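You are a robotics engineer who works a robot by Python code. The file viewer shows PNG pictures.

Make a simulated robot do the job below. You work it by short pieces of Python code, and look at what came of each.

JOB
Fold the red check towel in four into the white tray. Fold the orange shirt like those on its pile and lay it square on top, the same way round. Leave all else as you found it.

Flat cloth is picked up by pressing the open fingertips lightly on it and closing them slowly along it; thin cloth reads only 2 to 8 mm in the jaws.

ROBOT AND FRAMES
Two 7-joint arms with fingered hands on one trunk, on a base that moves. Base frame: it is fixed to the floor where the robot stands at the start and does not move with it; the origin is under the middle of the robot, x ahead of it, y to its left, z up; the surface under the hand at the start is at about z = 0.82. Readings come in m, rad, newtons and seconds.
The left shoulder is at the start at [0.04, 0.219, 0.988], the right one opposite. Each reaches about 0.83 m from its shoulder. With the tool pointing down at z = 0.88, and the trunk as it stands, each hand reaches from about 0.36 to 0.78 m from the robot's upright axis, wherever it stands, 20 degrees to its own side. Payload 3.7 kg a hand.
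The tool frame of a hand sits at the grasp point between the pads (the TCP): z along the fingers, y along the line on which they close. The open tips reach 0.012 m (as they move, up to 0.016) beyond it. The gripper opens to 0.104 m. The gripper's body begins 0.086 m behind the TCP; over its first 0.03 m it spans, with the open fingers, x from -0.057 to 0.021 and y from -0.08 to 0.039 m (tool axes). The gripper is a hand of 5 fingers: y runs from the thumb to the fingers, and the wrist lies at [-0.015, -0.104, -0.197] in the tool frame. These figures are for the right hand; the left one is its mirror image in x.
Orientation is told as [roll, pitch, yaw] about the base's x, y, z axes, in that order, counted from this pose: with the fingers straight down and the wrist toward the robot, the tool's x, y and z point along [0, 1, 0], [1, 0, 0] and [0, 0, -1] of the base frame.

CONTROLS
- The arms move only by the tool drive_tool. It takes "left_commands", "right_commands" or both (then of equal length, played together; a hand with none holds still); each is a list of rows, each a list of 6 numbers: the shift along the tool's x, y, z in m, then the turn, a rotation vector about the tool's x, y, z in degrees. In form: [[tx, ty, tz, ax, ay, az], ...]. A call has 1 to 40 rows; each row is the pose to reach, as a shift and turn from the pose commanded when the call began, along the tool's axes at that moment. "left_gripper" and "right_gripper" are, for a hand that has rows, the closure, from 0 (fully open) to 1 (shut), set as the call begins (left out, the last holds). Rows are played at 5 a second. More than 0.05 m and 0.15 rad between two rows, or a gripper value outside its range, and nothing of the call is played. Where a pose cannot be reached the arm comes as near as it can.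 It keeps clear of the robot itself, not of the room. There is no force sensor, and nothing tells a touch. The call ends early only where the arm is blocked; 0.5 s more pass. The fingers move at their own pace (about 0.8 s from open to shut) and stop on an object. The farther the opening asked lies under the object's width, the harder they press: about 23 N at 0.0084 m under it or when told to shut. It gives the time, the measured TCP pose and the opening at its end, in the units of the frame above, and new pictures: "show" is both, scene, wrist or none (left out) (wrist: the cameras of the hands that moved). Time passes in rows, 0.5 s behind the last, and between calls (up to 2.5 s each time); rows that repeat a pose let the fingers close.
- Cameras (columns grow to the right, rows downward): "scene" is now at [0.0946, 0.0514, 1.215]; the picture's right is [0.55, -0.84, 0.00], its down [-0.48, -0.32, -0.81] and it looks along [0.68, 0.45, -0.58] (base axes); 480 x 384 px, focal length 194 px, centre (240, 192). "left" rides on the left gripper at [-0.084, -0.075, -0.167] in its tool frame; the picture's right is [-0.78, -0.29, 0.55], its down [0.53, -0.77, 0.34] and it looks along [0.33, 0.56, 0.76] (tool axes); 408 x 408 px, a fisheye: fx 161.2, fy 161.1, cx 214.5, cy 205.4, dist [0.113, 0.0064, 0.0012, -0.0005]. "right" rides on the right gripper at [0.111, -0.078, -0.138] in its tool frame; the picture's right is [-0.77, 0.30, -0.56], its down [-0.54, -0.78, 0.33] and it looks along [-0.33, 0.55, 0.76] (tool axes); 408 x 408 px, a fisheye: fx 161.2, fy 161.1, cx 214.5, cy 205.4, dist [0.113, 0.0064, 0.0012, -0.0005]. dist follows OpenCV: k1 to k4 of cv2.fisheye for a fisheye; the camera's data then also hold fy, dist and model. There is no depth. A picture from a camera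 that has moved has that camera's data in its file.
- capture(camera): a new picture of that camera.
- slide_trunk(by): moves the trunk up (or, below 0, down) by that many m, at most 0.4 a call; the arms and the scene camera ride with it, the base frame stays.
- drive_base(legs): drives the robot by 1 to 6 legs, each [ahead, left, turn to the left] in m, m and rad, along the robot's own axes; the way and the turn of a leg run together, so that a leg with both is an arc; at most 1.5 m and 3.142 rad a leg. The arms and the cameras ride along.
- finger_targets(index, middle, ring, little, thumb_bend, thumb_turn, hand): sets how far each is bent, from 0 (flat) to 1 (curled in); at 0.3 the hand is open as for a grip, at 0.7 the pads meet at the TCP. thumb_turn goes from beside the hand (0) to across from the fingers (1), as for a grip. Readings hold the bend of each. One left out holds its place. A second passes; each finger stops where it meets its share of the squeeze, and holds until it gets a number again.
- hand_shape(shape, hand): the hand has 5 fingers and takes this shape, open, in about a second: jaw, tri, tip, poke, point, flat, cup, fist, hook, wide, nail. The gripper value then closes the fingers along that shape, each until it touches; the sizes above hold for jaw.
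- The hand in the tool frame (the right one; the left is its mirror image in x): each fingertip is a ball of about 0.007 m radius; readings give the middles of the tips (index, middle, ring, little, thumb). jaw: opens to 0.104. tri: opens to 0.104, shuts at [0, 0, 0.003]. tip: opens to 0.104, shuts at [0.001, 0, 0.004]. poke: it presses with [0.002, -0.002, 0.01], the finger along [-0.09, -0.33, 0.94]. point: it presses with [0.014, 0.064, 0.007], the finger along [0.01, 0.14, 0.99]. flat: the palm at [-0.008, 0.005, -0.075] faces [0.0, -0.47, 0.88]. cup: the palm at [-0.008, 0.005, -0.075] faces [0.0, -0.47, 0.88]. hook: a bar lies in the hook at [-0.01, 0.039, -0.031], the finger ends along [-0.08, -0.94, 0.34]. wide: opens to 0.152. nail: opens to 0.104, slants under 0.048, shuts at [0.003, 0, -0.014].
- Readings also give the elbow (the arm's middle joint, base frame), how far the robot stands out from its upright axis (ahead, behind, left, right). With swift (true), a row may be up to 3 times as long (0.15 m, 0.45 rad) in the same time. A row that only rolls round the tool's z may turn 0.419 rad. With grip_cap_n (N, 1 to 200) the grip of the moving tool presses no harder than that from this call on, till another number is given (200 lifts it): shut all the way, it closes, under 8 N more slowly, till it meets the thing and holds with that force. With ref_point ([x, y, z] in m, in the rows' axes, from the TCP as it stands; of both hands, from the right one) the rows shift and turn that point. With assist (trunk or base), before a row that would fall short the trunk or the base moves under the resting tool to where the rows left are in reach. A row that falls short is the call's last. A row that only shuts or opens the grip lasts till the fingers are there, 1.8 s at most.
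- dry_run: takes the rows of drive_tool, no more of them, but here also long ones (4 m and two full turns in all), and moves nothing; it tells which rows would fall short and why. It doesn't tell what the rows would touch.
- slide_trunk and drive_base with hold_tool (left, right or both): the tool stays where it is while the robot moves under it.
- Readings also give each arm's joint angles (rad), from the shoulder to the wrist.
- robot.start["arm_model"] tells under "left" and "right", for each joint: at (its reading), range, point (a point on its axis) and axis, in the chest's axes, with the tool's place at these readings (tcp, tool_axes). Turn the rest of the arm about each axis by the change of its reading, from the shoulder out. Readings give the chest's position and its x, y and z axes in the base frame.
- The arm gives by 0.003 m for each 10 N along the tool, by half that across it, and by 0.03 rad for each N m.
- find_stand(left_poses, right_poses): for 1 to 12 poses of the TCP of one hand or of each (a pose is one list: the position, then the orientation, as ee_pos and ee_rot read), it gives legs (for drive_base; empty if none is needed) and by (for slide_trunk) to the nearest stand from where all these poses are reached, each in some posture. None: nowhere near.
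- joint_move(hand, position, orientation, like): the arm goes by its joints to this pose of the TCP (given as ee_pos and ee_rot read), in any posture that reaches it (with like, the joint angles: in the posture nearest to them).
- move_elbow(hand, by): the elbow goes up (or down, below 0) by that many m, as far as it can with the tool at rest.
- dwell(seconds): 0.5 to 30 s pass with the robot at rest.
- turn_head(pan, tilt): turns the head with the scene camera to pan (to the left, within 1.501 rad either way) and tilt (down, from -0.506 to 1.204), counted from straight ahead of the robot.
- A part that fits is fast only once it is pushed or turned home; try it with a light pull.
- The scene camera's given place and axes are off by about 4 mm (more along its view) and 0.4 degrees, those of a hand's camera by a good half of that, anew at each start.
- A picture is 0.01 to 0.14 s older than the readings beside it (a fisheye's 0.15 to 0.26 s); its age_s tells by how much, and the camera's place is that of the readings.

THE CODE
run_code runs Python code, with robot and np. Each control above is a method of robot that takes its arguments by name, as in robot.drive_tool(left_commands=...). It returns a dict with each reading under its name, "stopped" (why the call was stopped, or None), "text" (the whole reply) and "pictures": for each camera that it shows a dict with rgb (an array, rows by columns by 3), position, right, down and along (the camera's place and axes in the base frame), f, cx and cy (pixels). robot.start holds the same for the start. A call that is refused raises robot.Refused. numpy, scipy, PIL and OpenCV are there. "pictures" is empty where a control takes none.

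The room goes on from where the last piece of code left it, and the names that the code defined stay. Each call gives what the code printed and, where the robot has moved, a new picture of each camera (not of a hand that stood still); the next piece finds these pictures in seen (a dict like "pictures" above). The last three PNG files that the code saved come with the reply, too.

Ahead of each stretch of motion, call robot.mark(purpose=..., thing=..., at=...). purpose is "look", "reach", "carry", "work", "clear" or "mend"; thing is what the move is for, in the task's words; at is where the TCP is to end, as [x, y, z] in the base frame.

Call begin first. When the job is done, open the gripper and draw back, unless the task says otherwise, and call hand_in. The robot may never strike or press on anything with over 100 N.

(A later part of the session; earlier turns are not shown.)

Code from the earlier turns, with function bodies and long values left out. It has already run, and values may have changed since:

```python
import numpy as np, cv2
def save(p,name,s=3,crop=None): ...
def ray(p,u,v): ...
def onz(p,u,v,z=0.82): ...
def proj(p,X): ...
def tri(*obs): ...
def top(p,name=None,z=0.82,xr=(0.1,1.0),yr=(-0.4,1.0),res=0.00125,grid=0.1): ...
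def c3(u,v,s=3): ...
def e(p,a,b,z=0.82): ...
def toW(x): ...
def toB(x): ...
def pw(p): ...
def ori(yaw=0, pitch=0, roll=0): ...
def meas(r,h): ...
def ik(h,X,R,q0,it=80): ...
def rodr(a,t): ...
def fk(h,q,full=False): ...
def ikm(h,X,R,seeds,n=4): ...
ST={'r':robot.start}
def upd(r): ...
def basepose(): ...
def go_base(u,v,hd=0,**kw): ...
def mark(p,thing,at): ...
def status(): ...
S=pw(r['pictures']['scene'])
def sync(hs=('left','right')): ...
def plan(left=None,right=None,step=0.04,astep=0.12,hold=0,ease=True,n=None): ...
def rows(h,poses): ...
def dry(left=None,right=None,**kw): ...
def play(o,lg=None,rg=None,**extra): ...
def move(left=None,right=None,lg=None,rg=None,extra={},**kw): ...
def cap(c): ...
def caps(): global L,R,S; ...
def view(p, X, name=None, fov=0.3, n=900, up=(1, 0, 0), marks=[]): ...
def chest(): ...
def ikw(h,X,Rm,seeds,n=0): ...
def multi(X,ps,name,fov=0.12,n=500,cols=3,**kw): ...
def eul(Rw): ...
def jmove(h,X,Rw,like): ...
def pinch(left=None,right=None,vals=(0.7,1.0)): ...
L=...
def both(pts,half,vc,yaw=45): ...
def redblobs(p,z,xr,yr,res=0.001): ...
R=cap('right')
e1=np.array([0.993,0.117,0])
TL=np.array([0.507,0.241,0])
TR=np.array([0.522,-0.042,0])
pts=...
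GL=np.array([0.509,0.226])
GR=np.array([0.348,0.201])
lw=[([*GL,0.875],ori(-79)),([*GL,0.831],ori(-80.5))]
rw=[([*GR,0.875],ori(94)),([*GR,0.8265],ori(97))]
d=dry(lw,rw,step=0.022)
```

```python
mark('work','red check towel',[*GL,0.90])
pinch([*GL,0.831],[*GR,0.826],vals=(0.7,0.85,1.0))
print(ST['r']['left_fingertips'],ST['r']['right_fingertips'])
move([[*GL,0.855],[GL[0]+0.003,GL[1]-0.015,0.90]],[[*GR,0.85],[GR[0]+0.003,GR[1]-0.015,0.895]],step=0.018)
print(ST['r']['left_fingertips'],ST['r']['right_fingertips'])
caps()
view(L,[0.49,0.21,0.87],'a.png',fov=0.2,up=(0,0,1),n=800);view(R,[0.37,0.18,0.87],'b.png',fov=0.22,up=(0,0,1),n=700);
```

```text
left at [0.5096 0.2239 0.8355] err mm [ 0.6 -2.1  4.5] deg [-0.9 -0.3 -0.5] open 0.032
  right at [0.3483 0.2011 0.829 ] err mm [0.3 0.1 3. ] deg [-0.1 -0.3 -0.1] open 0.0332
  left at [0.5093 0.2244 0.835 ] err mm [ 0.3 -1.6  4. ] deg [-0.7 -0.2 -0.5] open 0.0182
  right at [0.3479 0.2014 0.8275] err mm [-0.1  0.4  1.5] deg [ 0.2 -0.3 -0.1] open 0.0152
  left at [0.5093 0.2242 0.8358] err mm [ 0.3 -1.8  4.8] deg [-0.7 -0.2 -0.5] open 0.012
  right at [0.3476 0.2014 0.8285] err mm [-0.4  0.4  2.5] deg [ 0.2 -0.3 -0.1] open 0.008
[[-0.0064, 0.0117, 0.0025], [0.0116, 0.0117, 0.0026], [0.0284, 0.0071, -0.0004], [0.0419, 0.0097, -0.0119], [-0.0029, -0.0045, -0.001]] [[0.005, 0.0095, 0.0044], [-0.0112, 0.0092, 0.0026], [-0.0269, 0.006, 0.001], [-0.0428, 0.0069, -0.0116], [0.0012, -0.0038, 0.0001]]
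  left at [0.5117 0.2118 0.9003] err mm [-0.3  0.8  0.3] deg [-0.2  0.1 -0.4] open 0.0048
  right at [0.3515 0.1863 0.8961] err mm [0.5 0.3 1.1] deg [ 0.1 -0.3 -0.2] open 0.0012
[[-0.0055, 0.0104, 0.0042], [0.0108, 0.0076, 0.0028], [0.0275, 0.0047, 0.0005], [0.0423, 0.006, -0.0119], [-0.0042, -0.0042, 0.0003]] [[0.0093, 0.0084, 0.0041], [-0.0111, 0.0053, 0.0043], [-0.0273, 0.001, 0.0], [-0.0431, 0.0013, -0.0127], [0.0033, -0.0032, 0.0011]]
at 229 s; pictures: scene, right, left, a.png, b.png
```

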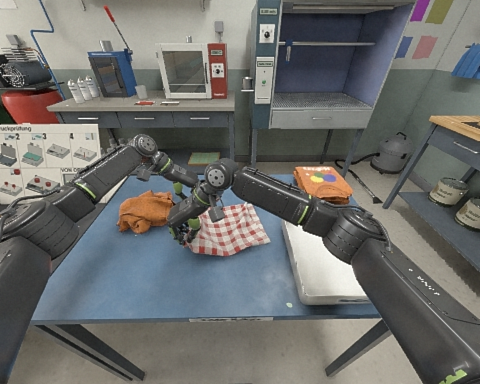

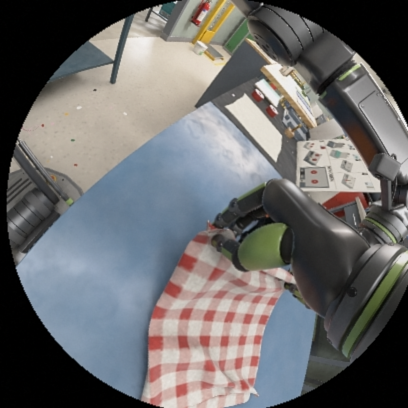

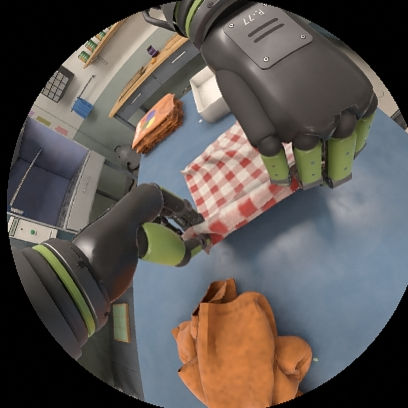

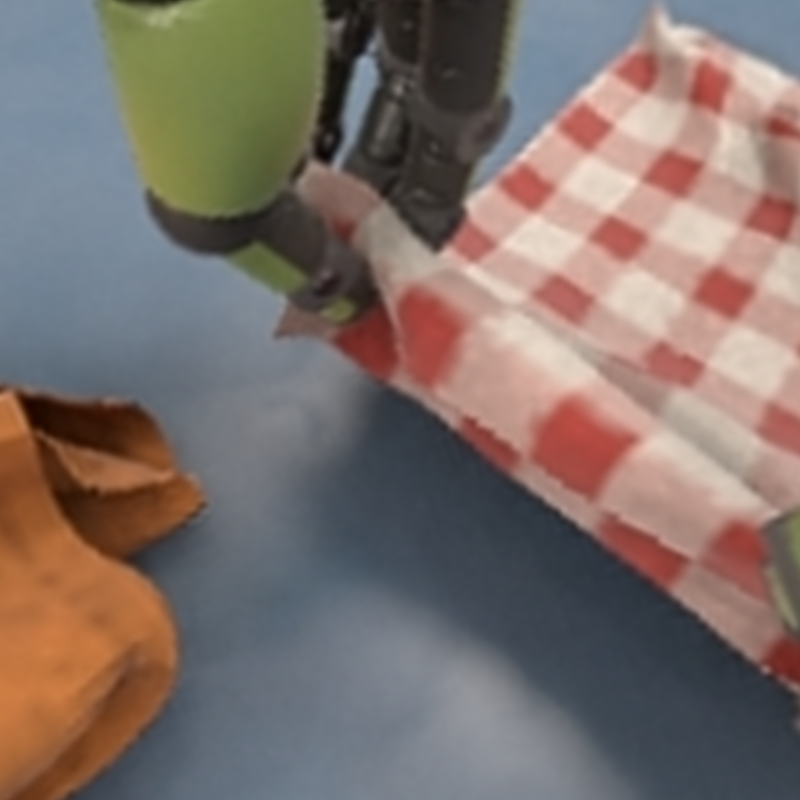

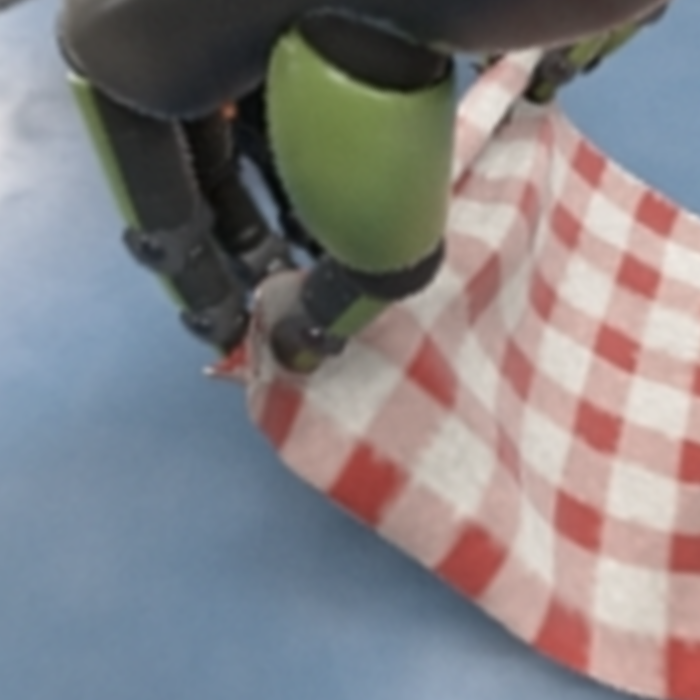

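```python
lw=[([0.495,0.16,0.99],ori(-84)),([0.45,0.14,1.10],ori(-88,8)),([0.415,0.15,1.17],ori(-90,15))]
rw=[([0.333,0.143,0.986],ori(94)),([0.287,0.134,1.096],ori(90,5)),([0.252,0.15,1.166],ori(88,10))]
d=dry(lw,rw,step=0.025)
if 'every row' in d['text']:
    mark('carry','red check towel',[0.422,-0.09,1.17])
    move(lw,rw,step=0.025); status()
    caps(); multi([0.34,0.15,1.03],[L,R,S],'a.png',fov=0.4,up=(0,0,1))
```

```text
rows 14 every row is in reach
left fingertips at the last pose, as now bent (base frame): [[0.348, 0.255, 1.169], [0.363, 0.263, 1.169], [0.378, 0.272, 1.171], [0.391, 0.277, 1.183], [0.345, 0.27, 1.169]]
right fingertips at the last pose, as now bent (base frame): [[0.184, 0.223, 1.163], [0.204, 0.226, 1.163], [0.222, 0.225, 1.166], [0.237, 0.228, 1.178], [0.194, 0.213, 1.164]]
  left at [0.4129 0.1516 1.1708] err mm [-2.1  1.6  0.8] deg [-0.3  0.  -0.3] open 0.0032
  right at [0.2524 0.1493 1.167 ] err mm [ 0.4 -0.7  1. ] deg [ 0. -0.  0.] open 0.0008
left [0.4129 0.1516 1.1708] yaw -90.3 pitch 15.3 roll 0.0 open 0.0032 q [ 1.76  0.54 -1.06  1.1   2.17 -1.58 -0.78] elb [0.21 0.41 1.17]
right [0.2524 0.1493 1.167 ] yaw 88.0 pitch 10.0 roll -0.0 open 0.0008 q [ 1.72  0.21 -0.94  1.66  1.79 -1.38  0.04] elb [ 0.24 -0.22  1.17]
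chest [-0.103  0.049  1.108] t 232.3
at 232 s; pictures: scene, right, left, a.png
```

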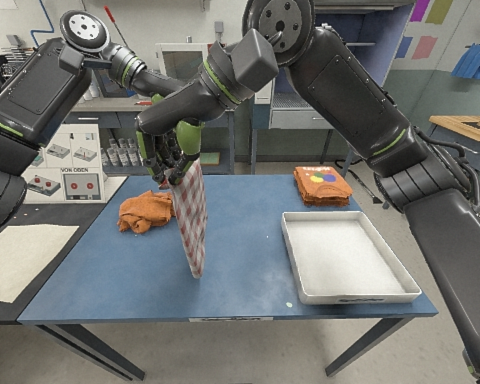

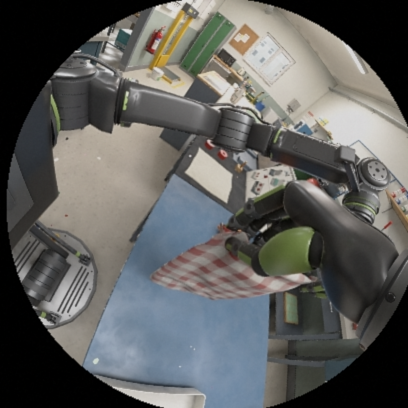

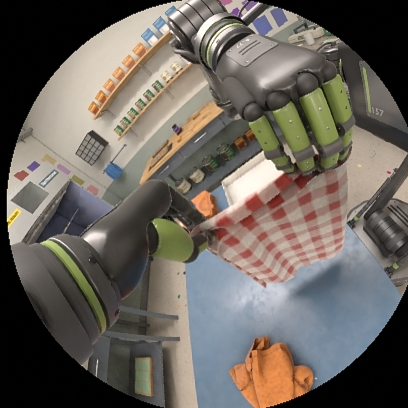

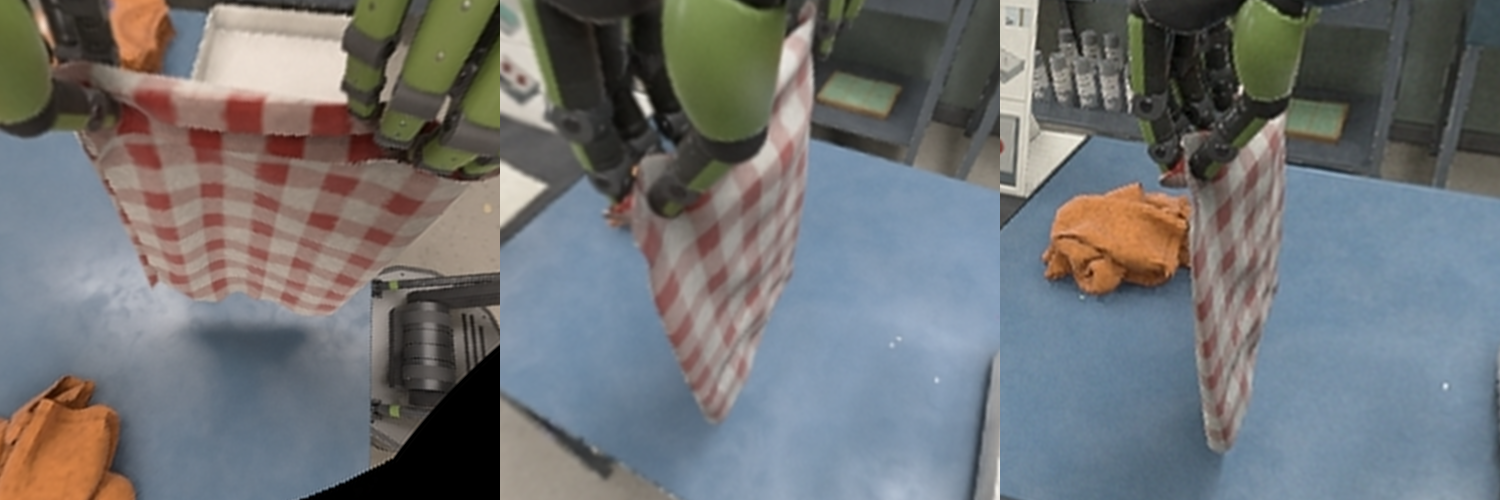

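```python
go_base(-0.098,-0.19,0); sync(); status(); caps()
top(S,'c.png',z=0.872,xr=(0.15,0.55),yr=(-0.42,-0.02),res=0.0005,grid=0.05);
va=view(R,[0.34,-0.1,0.93],'b.png',fov=0.35,up=(0,0,1),n=700); vc=view(S,[0.34,-0.1,0.95],'a.png',fov=0.35,up=(0,0,1),n=700)
pts=[(-0.125,1.135,15),(-0.155,1.095,12),(-0.21,1.05,8),(-0.29,0.99,4),(-0.365,0.935,0)]
lw=[([0.424,v,z+0.004],ori(-88,p)) for v,z,p in pts]; rw=[([0.262,v,z],ori(88,p*0.6)) for v,z,p in pts]
d=dry(lw,rw,step=0.02)
```

```text
base [-0.097 -0.193  0.003]
left [ 0.4213 -0.0865  1.1707] yaw -90.4 pitch 15.3 roll 0.0 open 0.0032 q [ 1.76  0.54 -1.06  1.1   2.17 -1.58 -0.78] elb [0.22 0.18 1.17]
right [ 0.2601 -0.0887  1.1669] yaw 87.9 pitch 10.0 roll 0.0 open 0.0008 q [ 1.72  0.21 -0.94  1.66  1.79 -1.38  0.04] elb [ 0.25 -0.46  1.17]
chest [-0.095 -0.189  1.108] t 236.2
rows 20 every row is in reach
left fingertips at the last pose, as now bent (base frame): [[0.516, -0.233, 0.934], [0.526, -0.224, 0.937], [0.54, -0.215, 0.939], [0.554, -0.213, 0.951], [0.508, -0.221, 0.939]]
right fingertips at the last pose, as now bent (base frame): [[0.347, -0.265, 0.931], [0.367, -0.261, 0.931], [0.385, -0.262, 0.935], [0.399, -0.257, 0.947], [0.357, -0.275, 0.934]]
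at 237 s; pictures: scene, right, left, c.png, b.png, a.png
```

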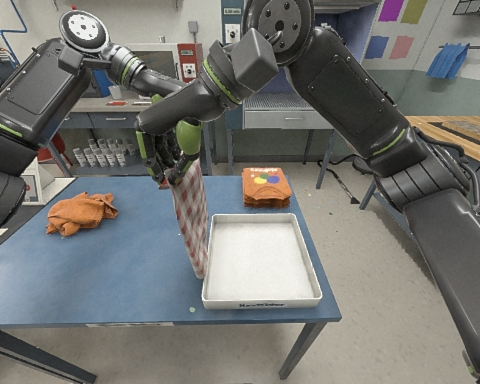

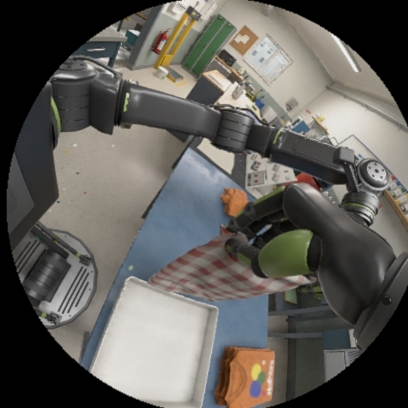

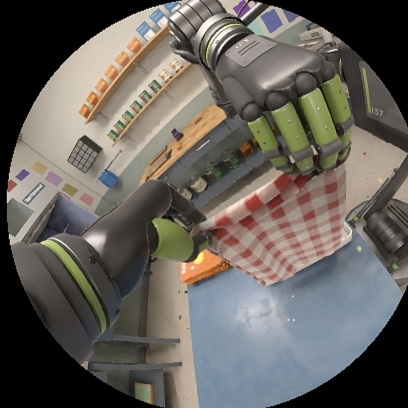

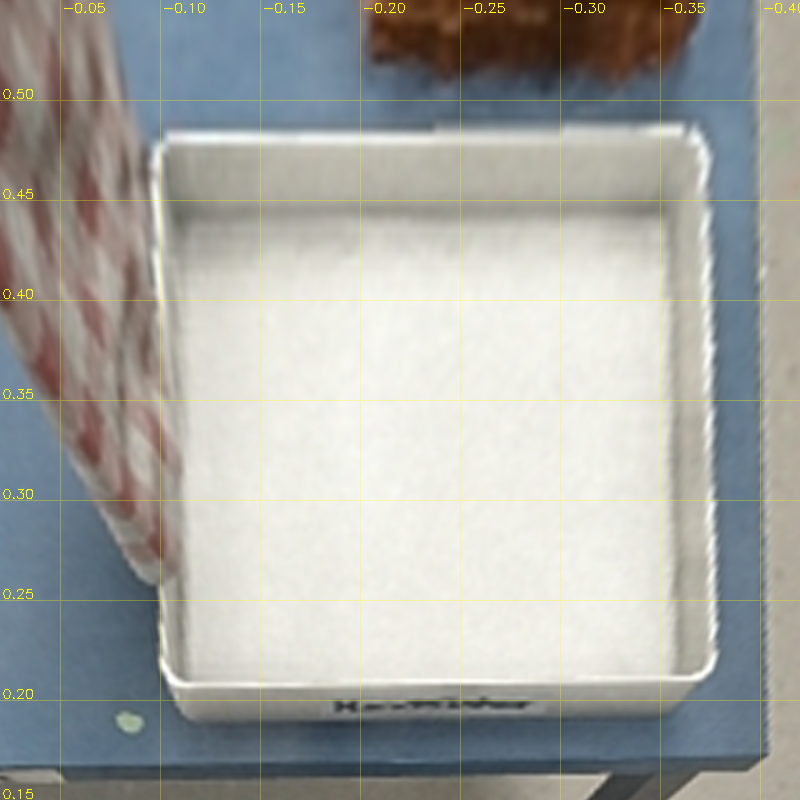

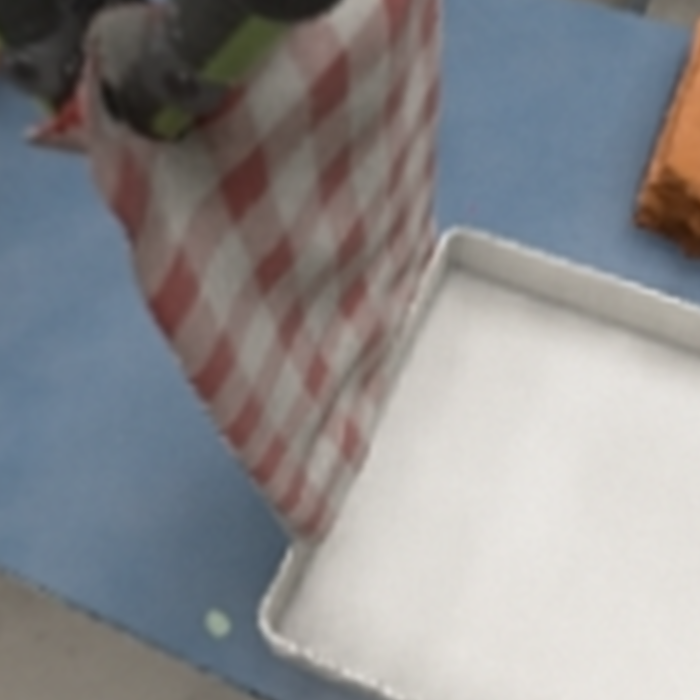

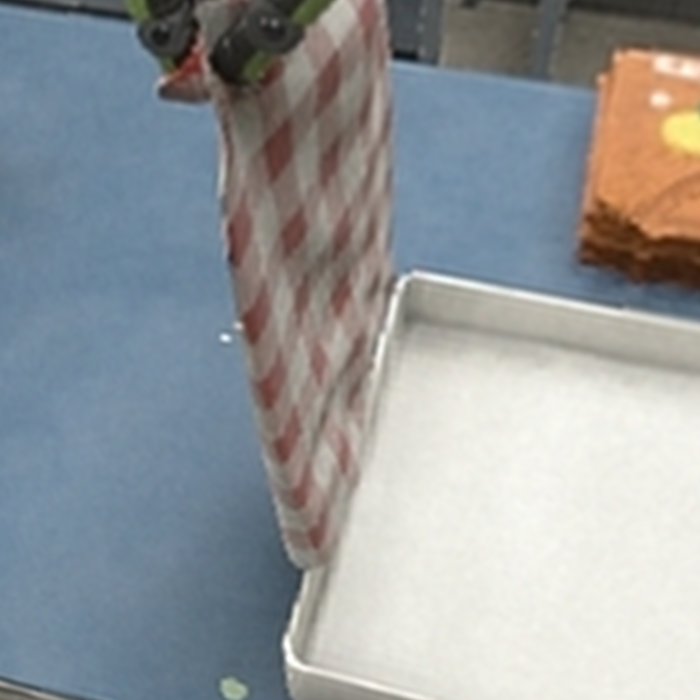

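```python
PILE=[S,R]
mark('work','red check towel',lw[-1][0])
move(lw,rw,step=0.02); caps(); PILE+=[S,R,L]
kw=dict(xr=(0.17,0.52),yr=(-0.42,-0.05),res=0.0005,grid=0.05)
top(S,'c.png',z=0.828,**kw);top(L,'a.png',z=0.83,**kw);view(R,[0.33,-0.28,0.86],'b.png',fov=0.3,up=(0,0,1),n=700);
```

```text
left at [ 0.4239 -0.3651  0.9388] err mm [-0.1 -0.1 -0.2] deg [-0.2 -0.1 -0. ] open 0.003
  right at [ 0.2617 -0.365   0.9347] err mm [-0.3 -0.  -0.3] deg [ 0.   0.1 -0.2] open 0.0006
at 242 s; pictures: scene, right, left, c.png, a.png, b.png
```

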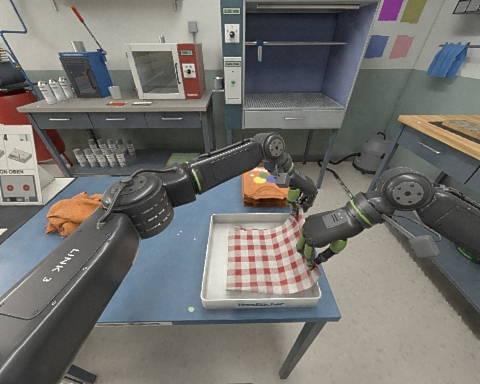

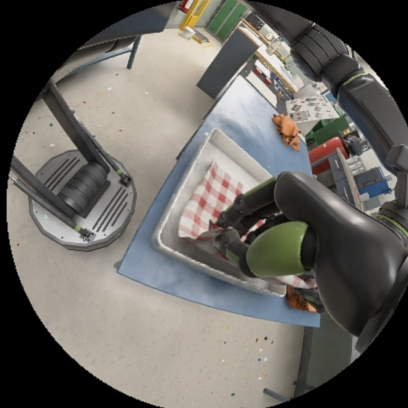

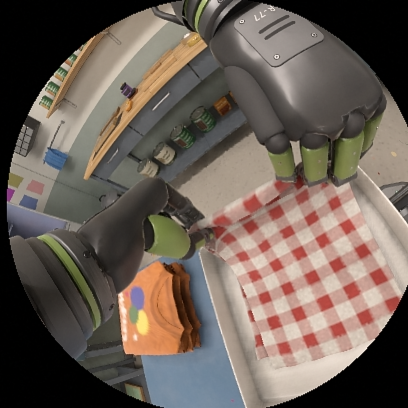

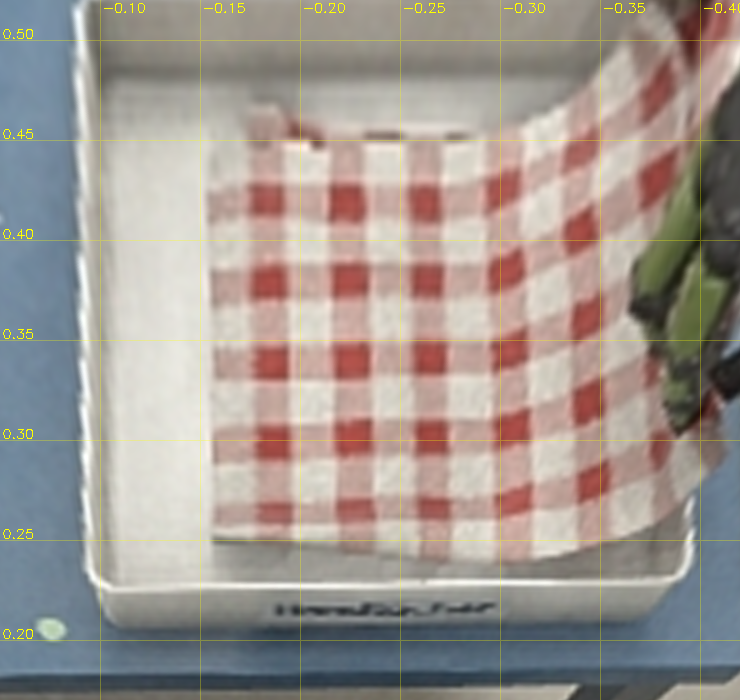

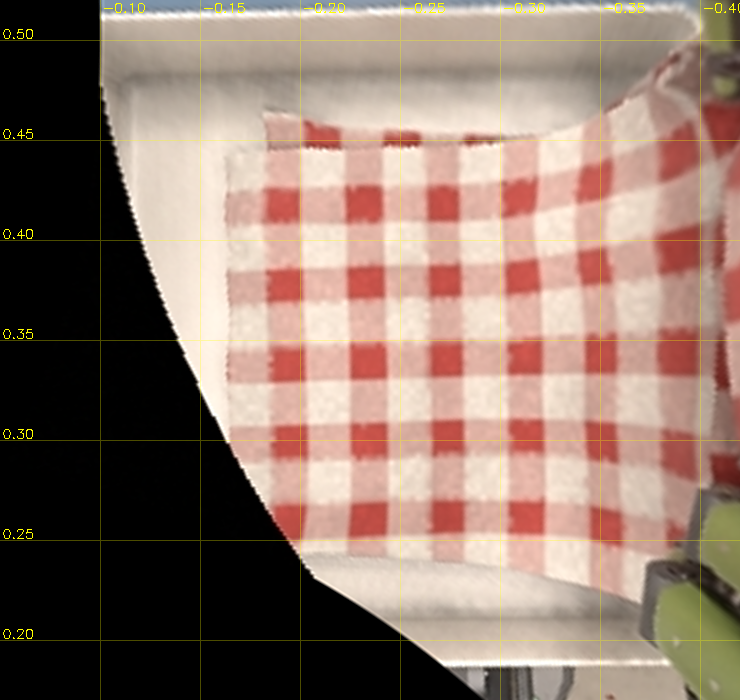

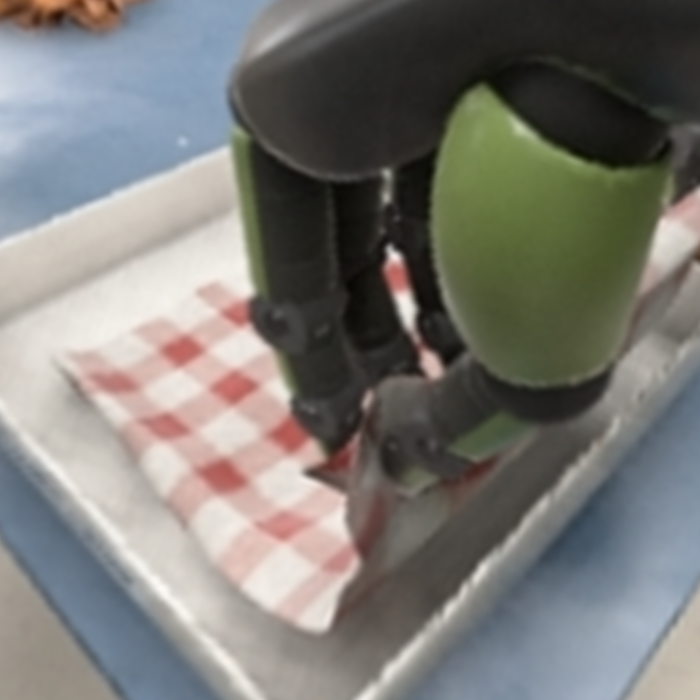

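```python
pts=[(-0.325,0.942),(-0.28,0.922),(-0.24,0.893),(-0.21,0.868)]
lw=[([0.423,v,z+0.004],ori(-88)) for v,z in pts]; rw=[([0.263,v,z],ori(88)) for v,z in pts]
d=dry(lw,rw,step=0.018)
if 'every row' in d['text']:
    mark('work','red check towel',lw[-1][0])
    move(lw,rw,step=0.018); caps()
    kw=dict(xr=(0.17,0.52),yr=(-0.42,-0.05),res=0.0005,grid=0.05)
    top(S,'c.png',z=0.832,**kw);view(L,[0.38,-0.2,0.85],'a.png',fov=0.25,up=(0,0,1),n=700);view(R,[0.3,-0.24,0.85],'b.png',fov=0.25,up=(0,0,1),n=700);
```

```text
rows 12 every row is in reach
left fingertips at the last pose, as now bent (base frame): [[0.469, -0.086, 0.867], [0.479, -0.076, 0.87], [0.493, -0.067, 0.872], [0.507, -0.066, 0.884], [0.461, -0.073, 0.872]]
right fingertips at the last pose, as now bent (base frame): [[0.302, -0.117, 0.864], [0.322, -0.113, 0.864], [0.34, -0.114, 0.868], [0.354, -0.109, 0.88], [0.312, -0.127, 0.867]]
  left at [ 0.4227 -0.2094  0.8723] err mm [-0.3  0.6  0.3] deg [ 0.2 -0.1  0.1] open 0.003
  right at [ 0.2631 -0.2091  0.8679] err mm [ 0.1  0.9 -0.1] deg [-0.2  0.  -0.2] open 0.0006
at 245 s; pictures: scene, right, left, c.png, a.png, b.png
```

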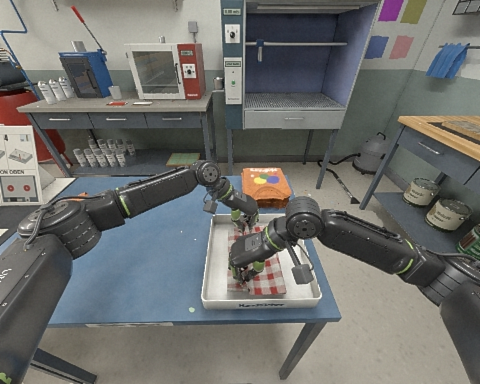

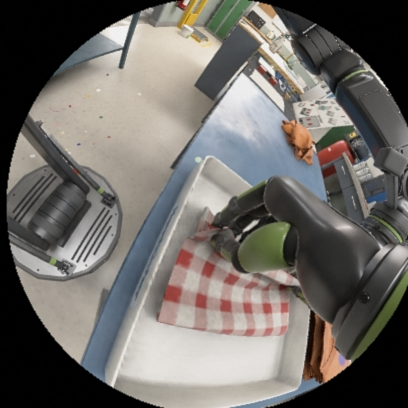

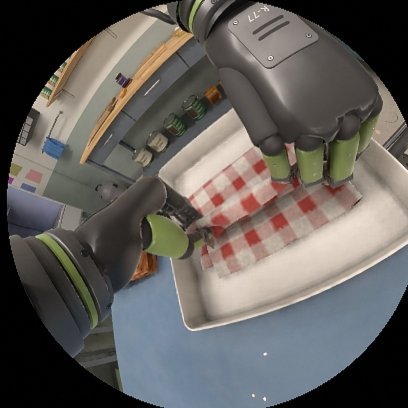

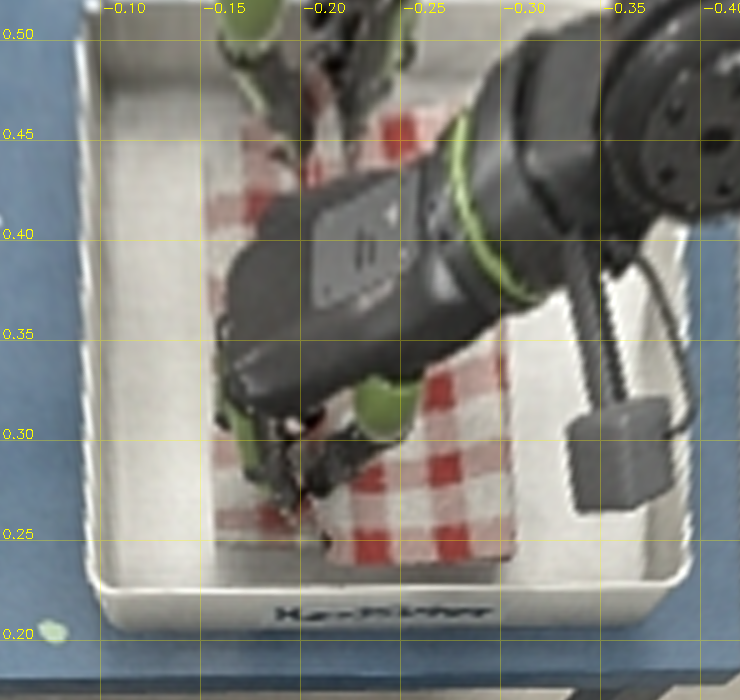

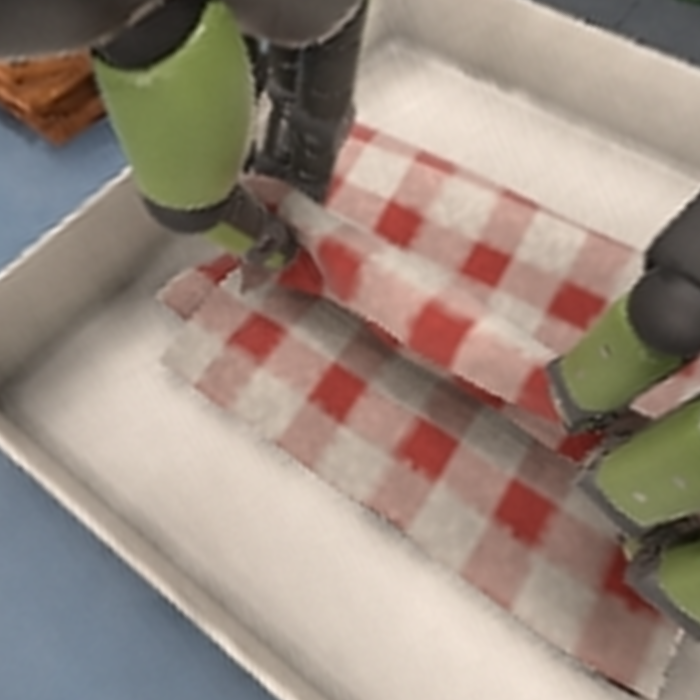

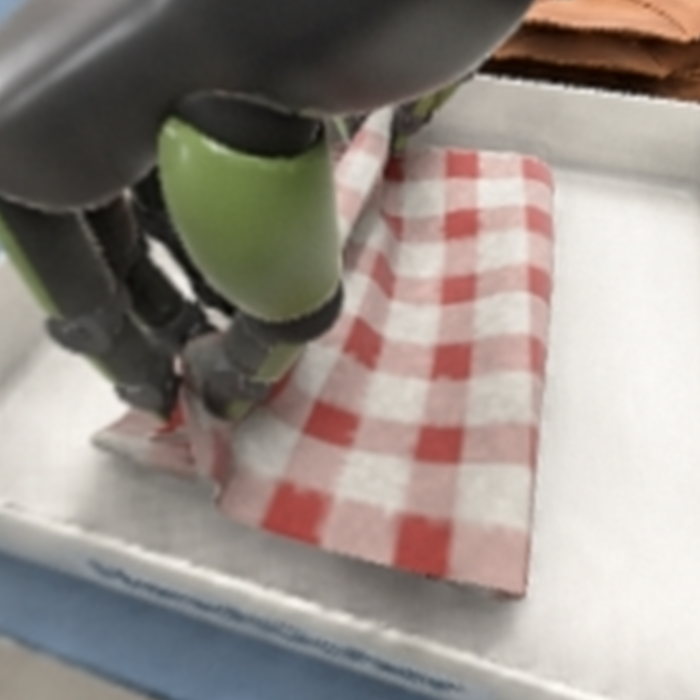

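```python
mark('clear','red check towel',[0.42,-0.12,1.0])
move([[0.423,-0.203,0.874]],[[0.263,-0.203,0.87]],lg=0.55,rg=0.55,n=3)
move([([0.423,-0.20,0.93],ori(-86)),([0.42,-0.08,1.02],ori(-60))],[([0.263,-0.205,0.93],ori(86)),([0.36,-0.37,1.04],ori(45))])
caps(); PILE+=[S,R,L]
kw=dict(xr=(0.17,0.52),yr=(-0.42,-0.05),res=0.0005,grid=0.05)
top(S,'c.png',z=0.832,**kw);view(L,[0.35,-0.23,0.84],'a.png',fov=0.3,up=(0,0,1),n=700);view(R,[0.35,-0.23,0.84],'b.png',fov=0.3,up=(0,0,1),n=700);
```

```text
left at [ 0.4229 -0.2024  0.8731] err mm [-0.1  0.6 -0.9] deg [ 0.2 -0.1  0.1] open 0.0472
  right at [ 0.2627 -0.2025  0.8703] err mm [-0.3  0.5  0.3] deg [-0.2  0.  -0.2] open 0.0468
  left at [ 0.4202 -0.0799  1.0204] err mm [0.2 0.1 0.4] deg [-0.2 -0.1  0.1] open 0.0472
  right at [ 0.3599 -0.3694  1.0395] err mm [-0.1  0.6 -0.5] deg [ 0.2  0.2 -0.2] open 0.0468
at 249 s; pictures: scene, right, left, c.png, a.png, b.png
```

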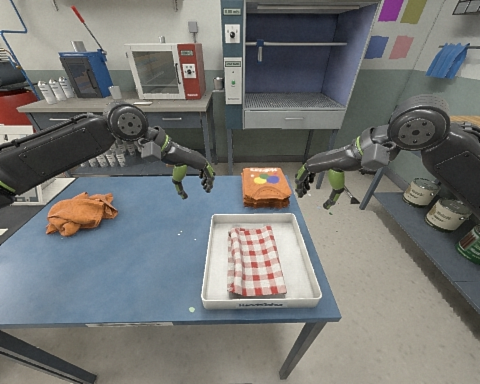

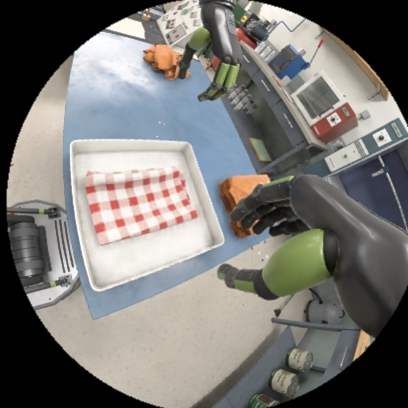

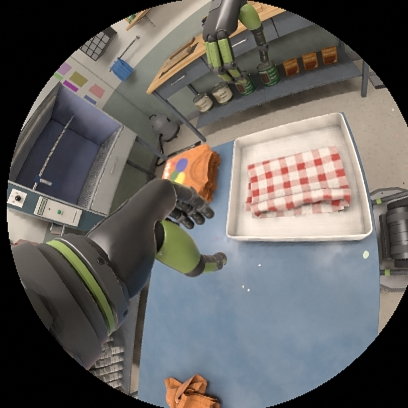

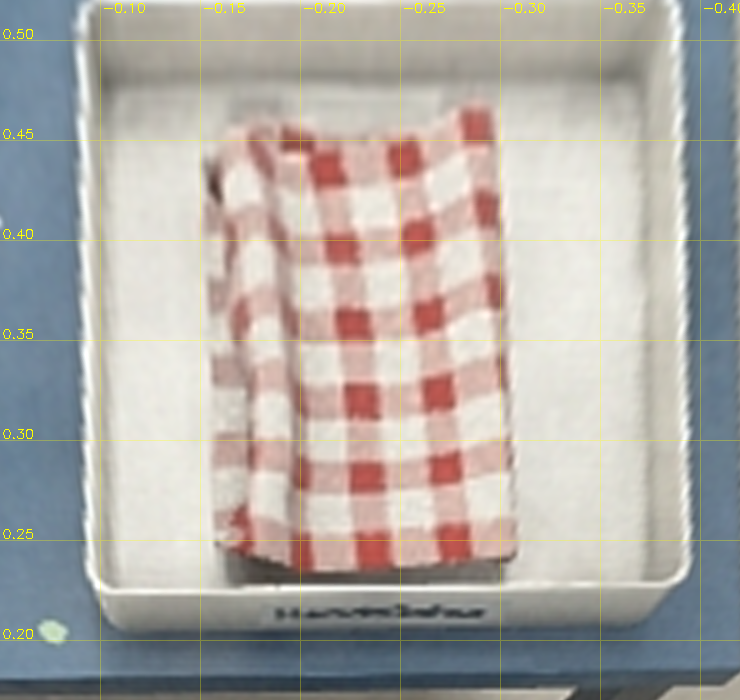

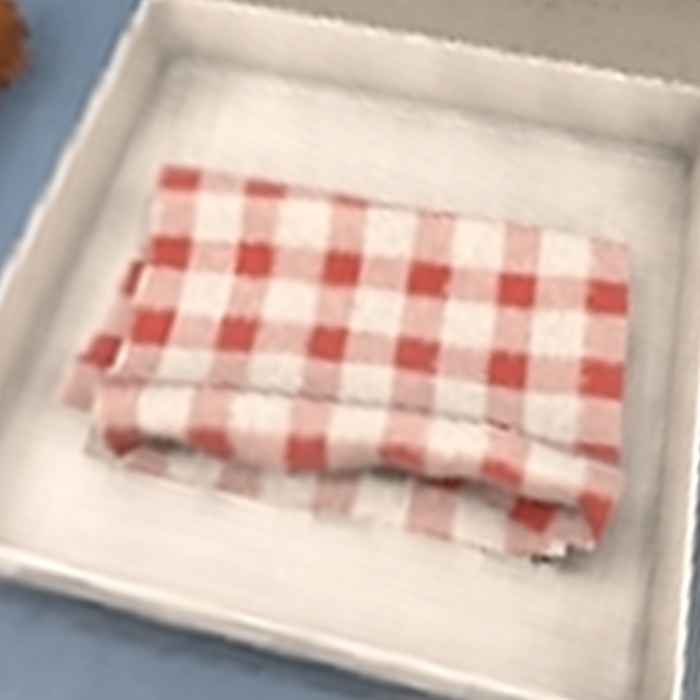

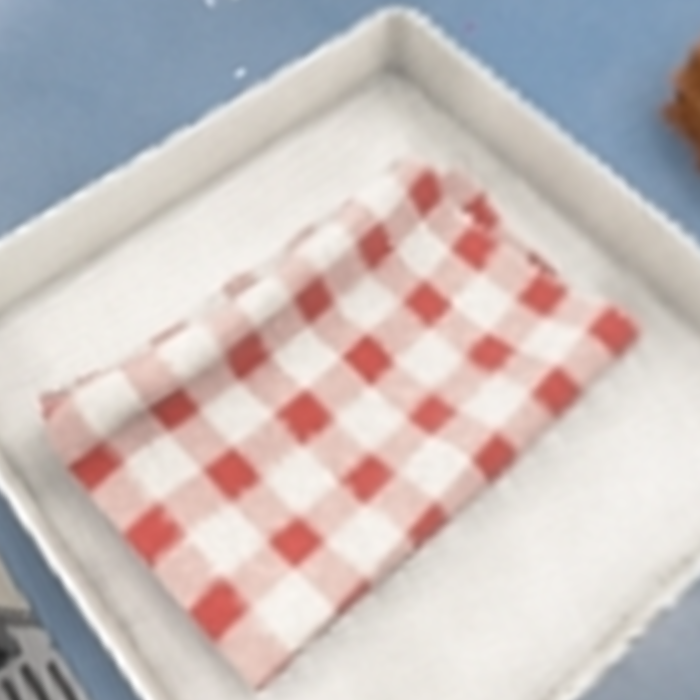

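```python
C0=[0.35,-0.18,0.845]
va=view(L,C0,'a.png',fov=0.25,up=(0,0,1),n=1000);vb=view(R,C0,'b.png',fov=0.25,up=(0,0,1),n=1000);vc=view(S,C0,'c.png',fov=0.25,up=(0,0,1),n=1000)
```

```text
at 249 s; pictures: a.png, b.png, c.png
```

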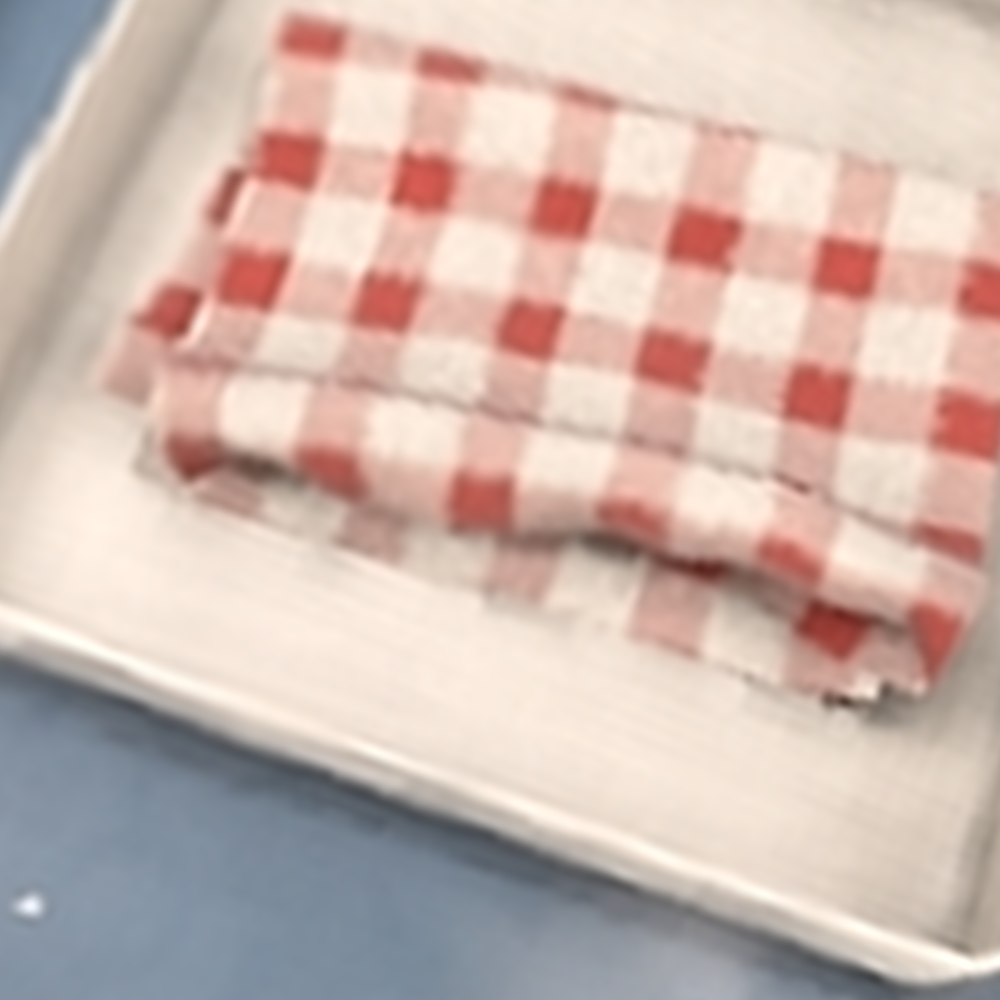

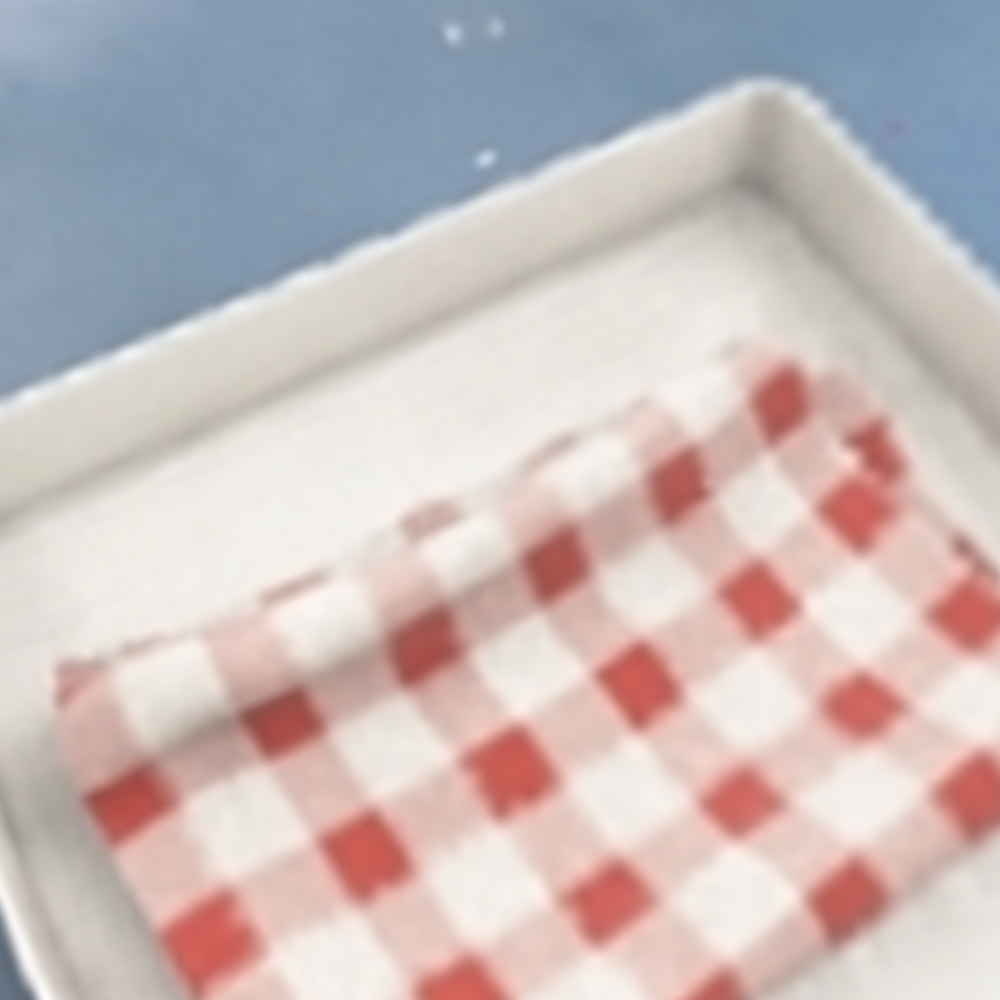

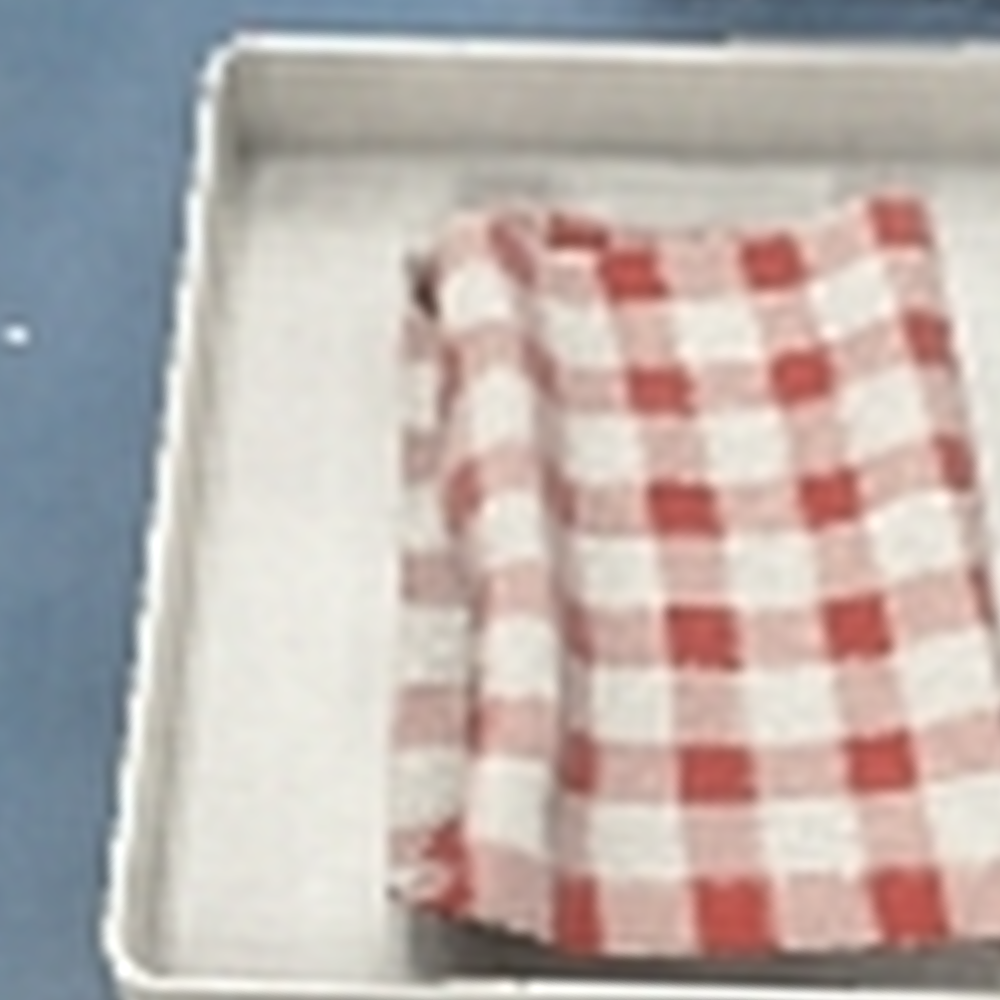

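```python
print('crown near',tri((va,872,548),(vb,172,692)));print('crown2',tri((va,725,505),(vb,322,620)));print('crown3',tri((va,565,465),(vb,465,548)));print('crown far',tri((va,262,415),(vb,692,390)))
print('red6',tri((va,673,362),(vb,512,772)),tri((va,820,397),(vb,366,852)),tri((va,252,280),(vb,857,512)),tri((va,387,300),(vb,760,598)))
print('red5',tri((va,705,237),(vb,606,900)),tri((va,563,207),(vb,742,802)),tri((va,290,160),(vb,975,612)))
print('hem red', tri((va,482,502),(vc,458,487)), 'lower hem',onz(va,665,645,0.83), onz(va,830,700,0.83),onz(va,135,460,0.83))
```

```text
crown near (array([ 0.2593, -0.1935,  0.8592]), [0.002, 0.002])
crown2 (array([ 0.2958, -0.1931,  0.8564]), [0.0013, 0.0013])
crown3 (array([ 0.3354, -0.1912,  0.852 ]), [0.0018, 0.0018])
crown far (array([ 0.4116, -0.1787,  0.8484]), [0.0025, 0.0025])
red6 (array([ 0.3201, -0.2387,  0.8312]), [0.0021, 0.0021]) (array([ 0.2806, -0.2399,  0.8364]), [0.0017, 0.0017]) (array([ 0.4368, -0.2227,  0.8289]), [0.0032, 0.0032]) (array([ 0.3996, -0.2303,  0.8287]), [0.0029, 0.0029])
red5 (array([ 0.3225, -0.2766,  0.835 ]), [0.0031, 0.0031]) (array([ 0.3627, -0.2731,  0.8329]), [0.0034, 0.0034]) (array([ 0.4424, -0.2619,  0.8306]), [0.0029, 0.0029])
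hem red (array([ 0.3508, -0.1721,  0.8529]), [0.0033, 0.0033]) lower hem [ 0.29960097 -0.16332322  0.83      ] [ 0.2569865  -0.16413072  0.83      ] [ 0.44642605 -0.16272579  0.83      ]
at 249 s; pictures: none, as the robot has not moved
```

```python
lw=[([0.417,-0.18,0.93],ori(-86)),([0.417,-0.194,0.875],ori(-87))]; rw=[([0.264,-0.225,0.93],ori(88)),([0.262,-0.209,0.878],ori(90))]
d=dry(lw,rw,step=0.035)
if 'every row' in d['text']:
    mark('mend','red check towel',[0.417,-0.2,0.84])
    move(lw,rw,step=0.035)
    move([[0.417,-0.197,0.858],[0.417,-0.201,0.84]],[[0.262,-0.212,0.857],[0.262,-0.216,0.834]],step=0.009)
    caps()
    view(L,[0.36,-0.18,0.84],'a.png',fov=0.25,up=(0,0,1),n=900);view(R,[0.27,-0.2,0.84],'b.png',fov=0.18,up=(0,0,1),n=700);
```

```text
rows 10 every row is in reach
left fingertips at the last pose, as now bent (base frame): [[0.46, -0.092, 0.871], [0.476, -0.086, 0.871], [0.492, -0.081, 0.875], [0.507, -0.077, 0.887], [0.444, -0.031, 0.872]]
right fingertips at the last pose, as now bent (base frame): [[0.297, -0.093, 0.874], [0.313, -0.088, 0.874], [0.329, -0.084, 0.878], [0.343, -0.077, 0.89], [0.321, -0.151, 0.875]]
  left at [ 0.4167 -0.1943  0.8749] err mm [-0.3 -0.3 -0.1] deg [-0.   0.2 -0.2] open 0.0472
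  right at [ 0.2627 -0.2085  0.8777] err mm [ 0.7  0.5 -0.3] deg [-0.1  0.  -0.2] open 0.0468
  left at [ 0.4165 -0.201   0.8419] err mm [-0.5 -0.   1.9] deg [-0.1 -0.  -0.2] open 0.0474
  right at [ 0.2618 -0.2147  0.837 ] err mm [-0.2  1.3  3. ] deg [ 0.1 -0.2 -0.1] open 0.0466
at 254 s; pictures: scene, right, left, a.png, b.png
```

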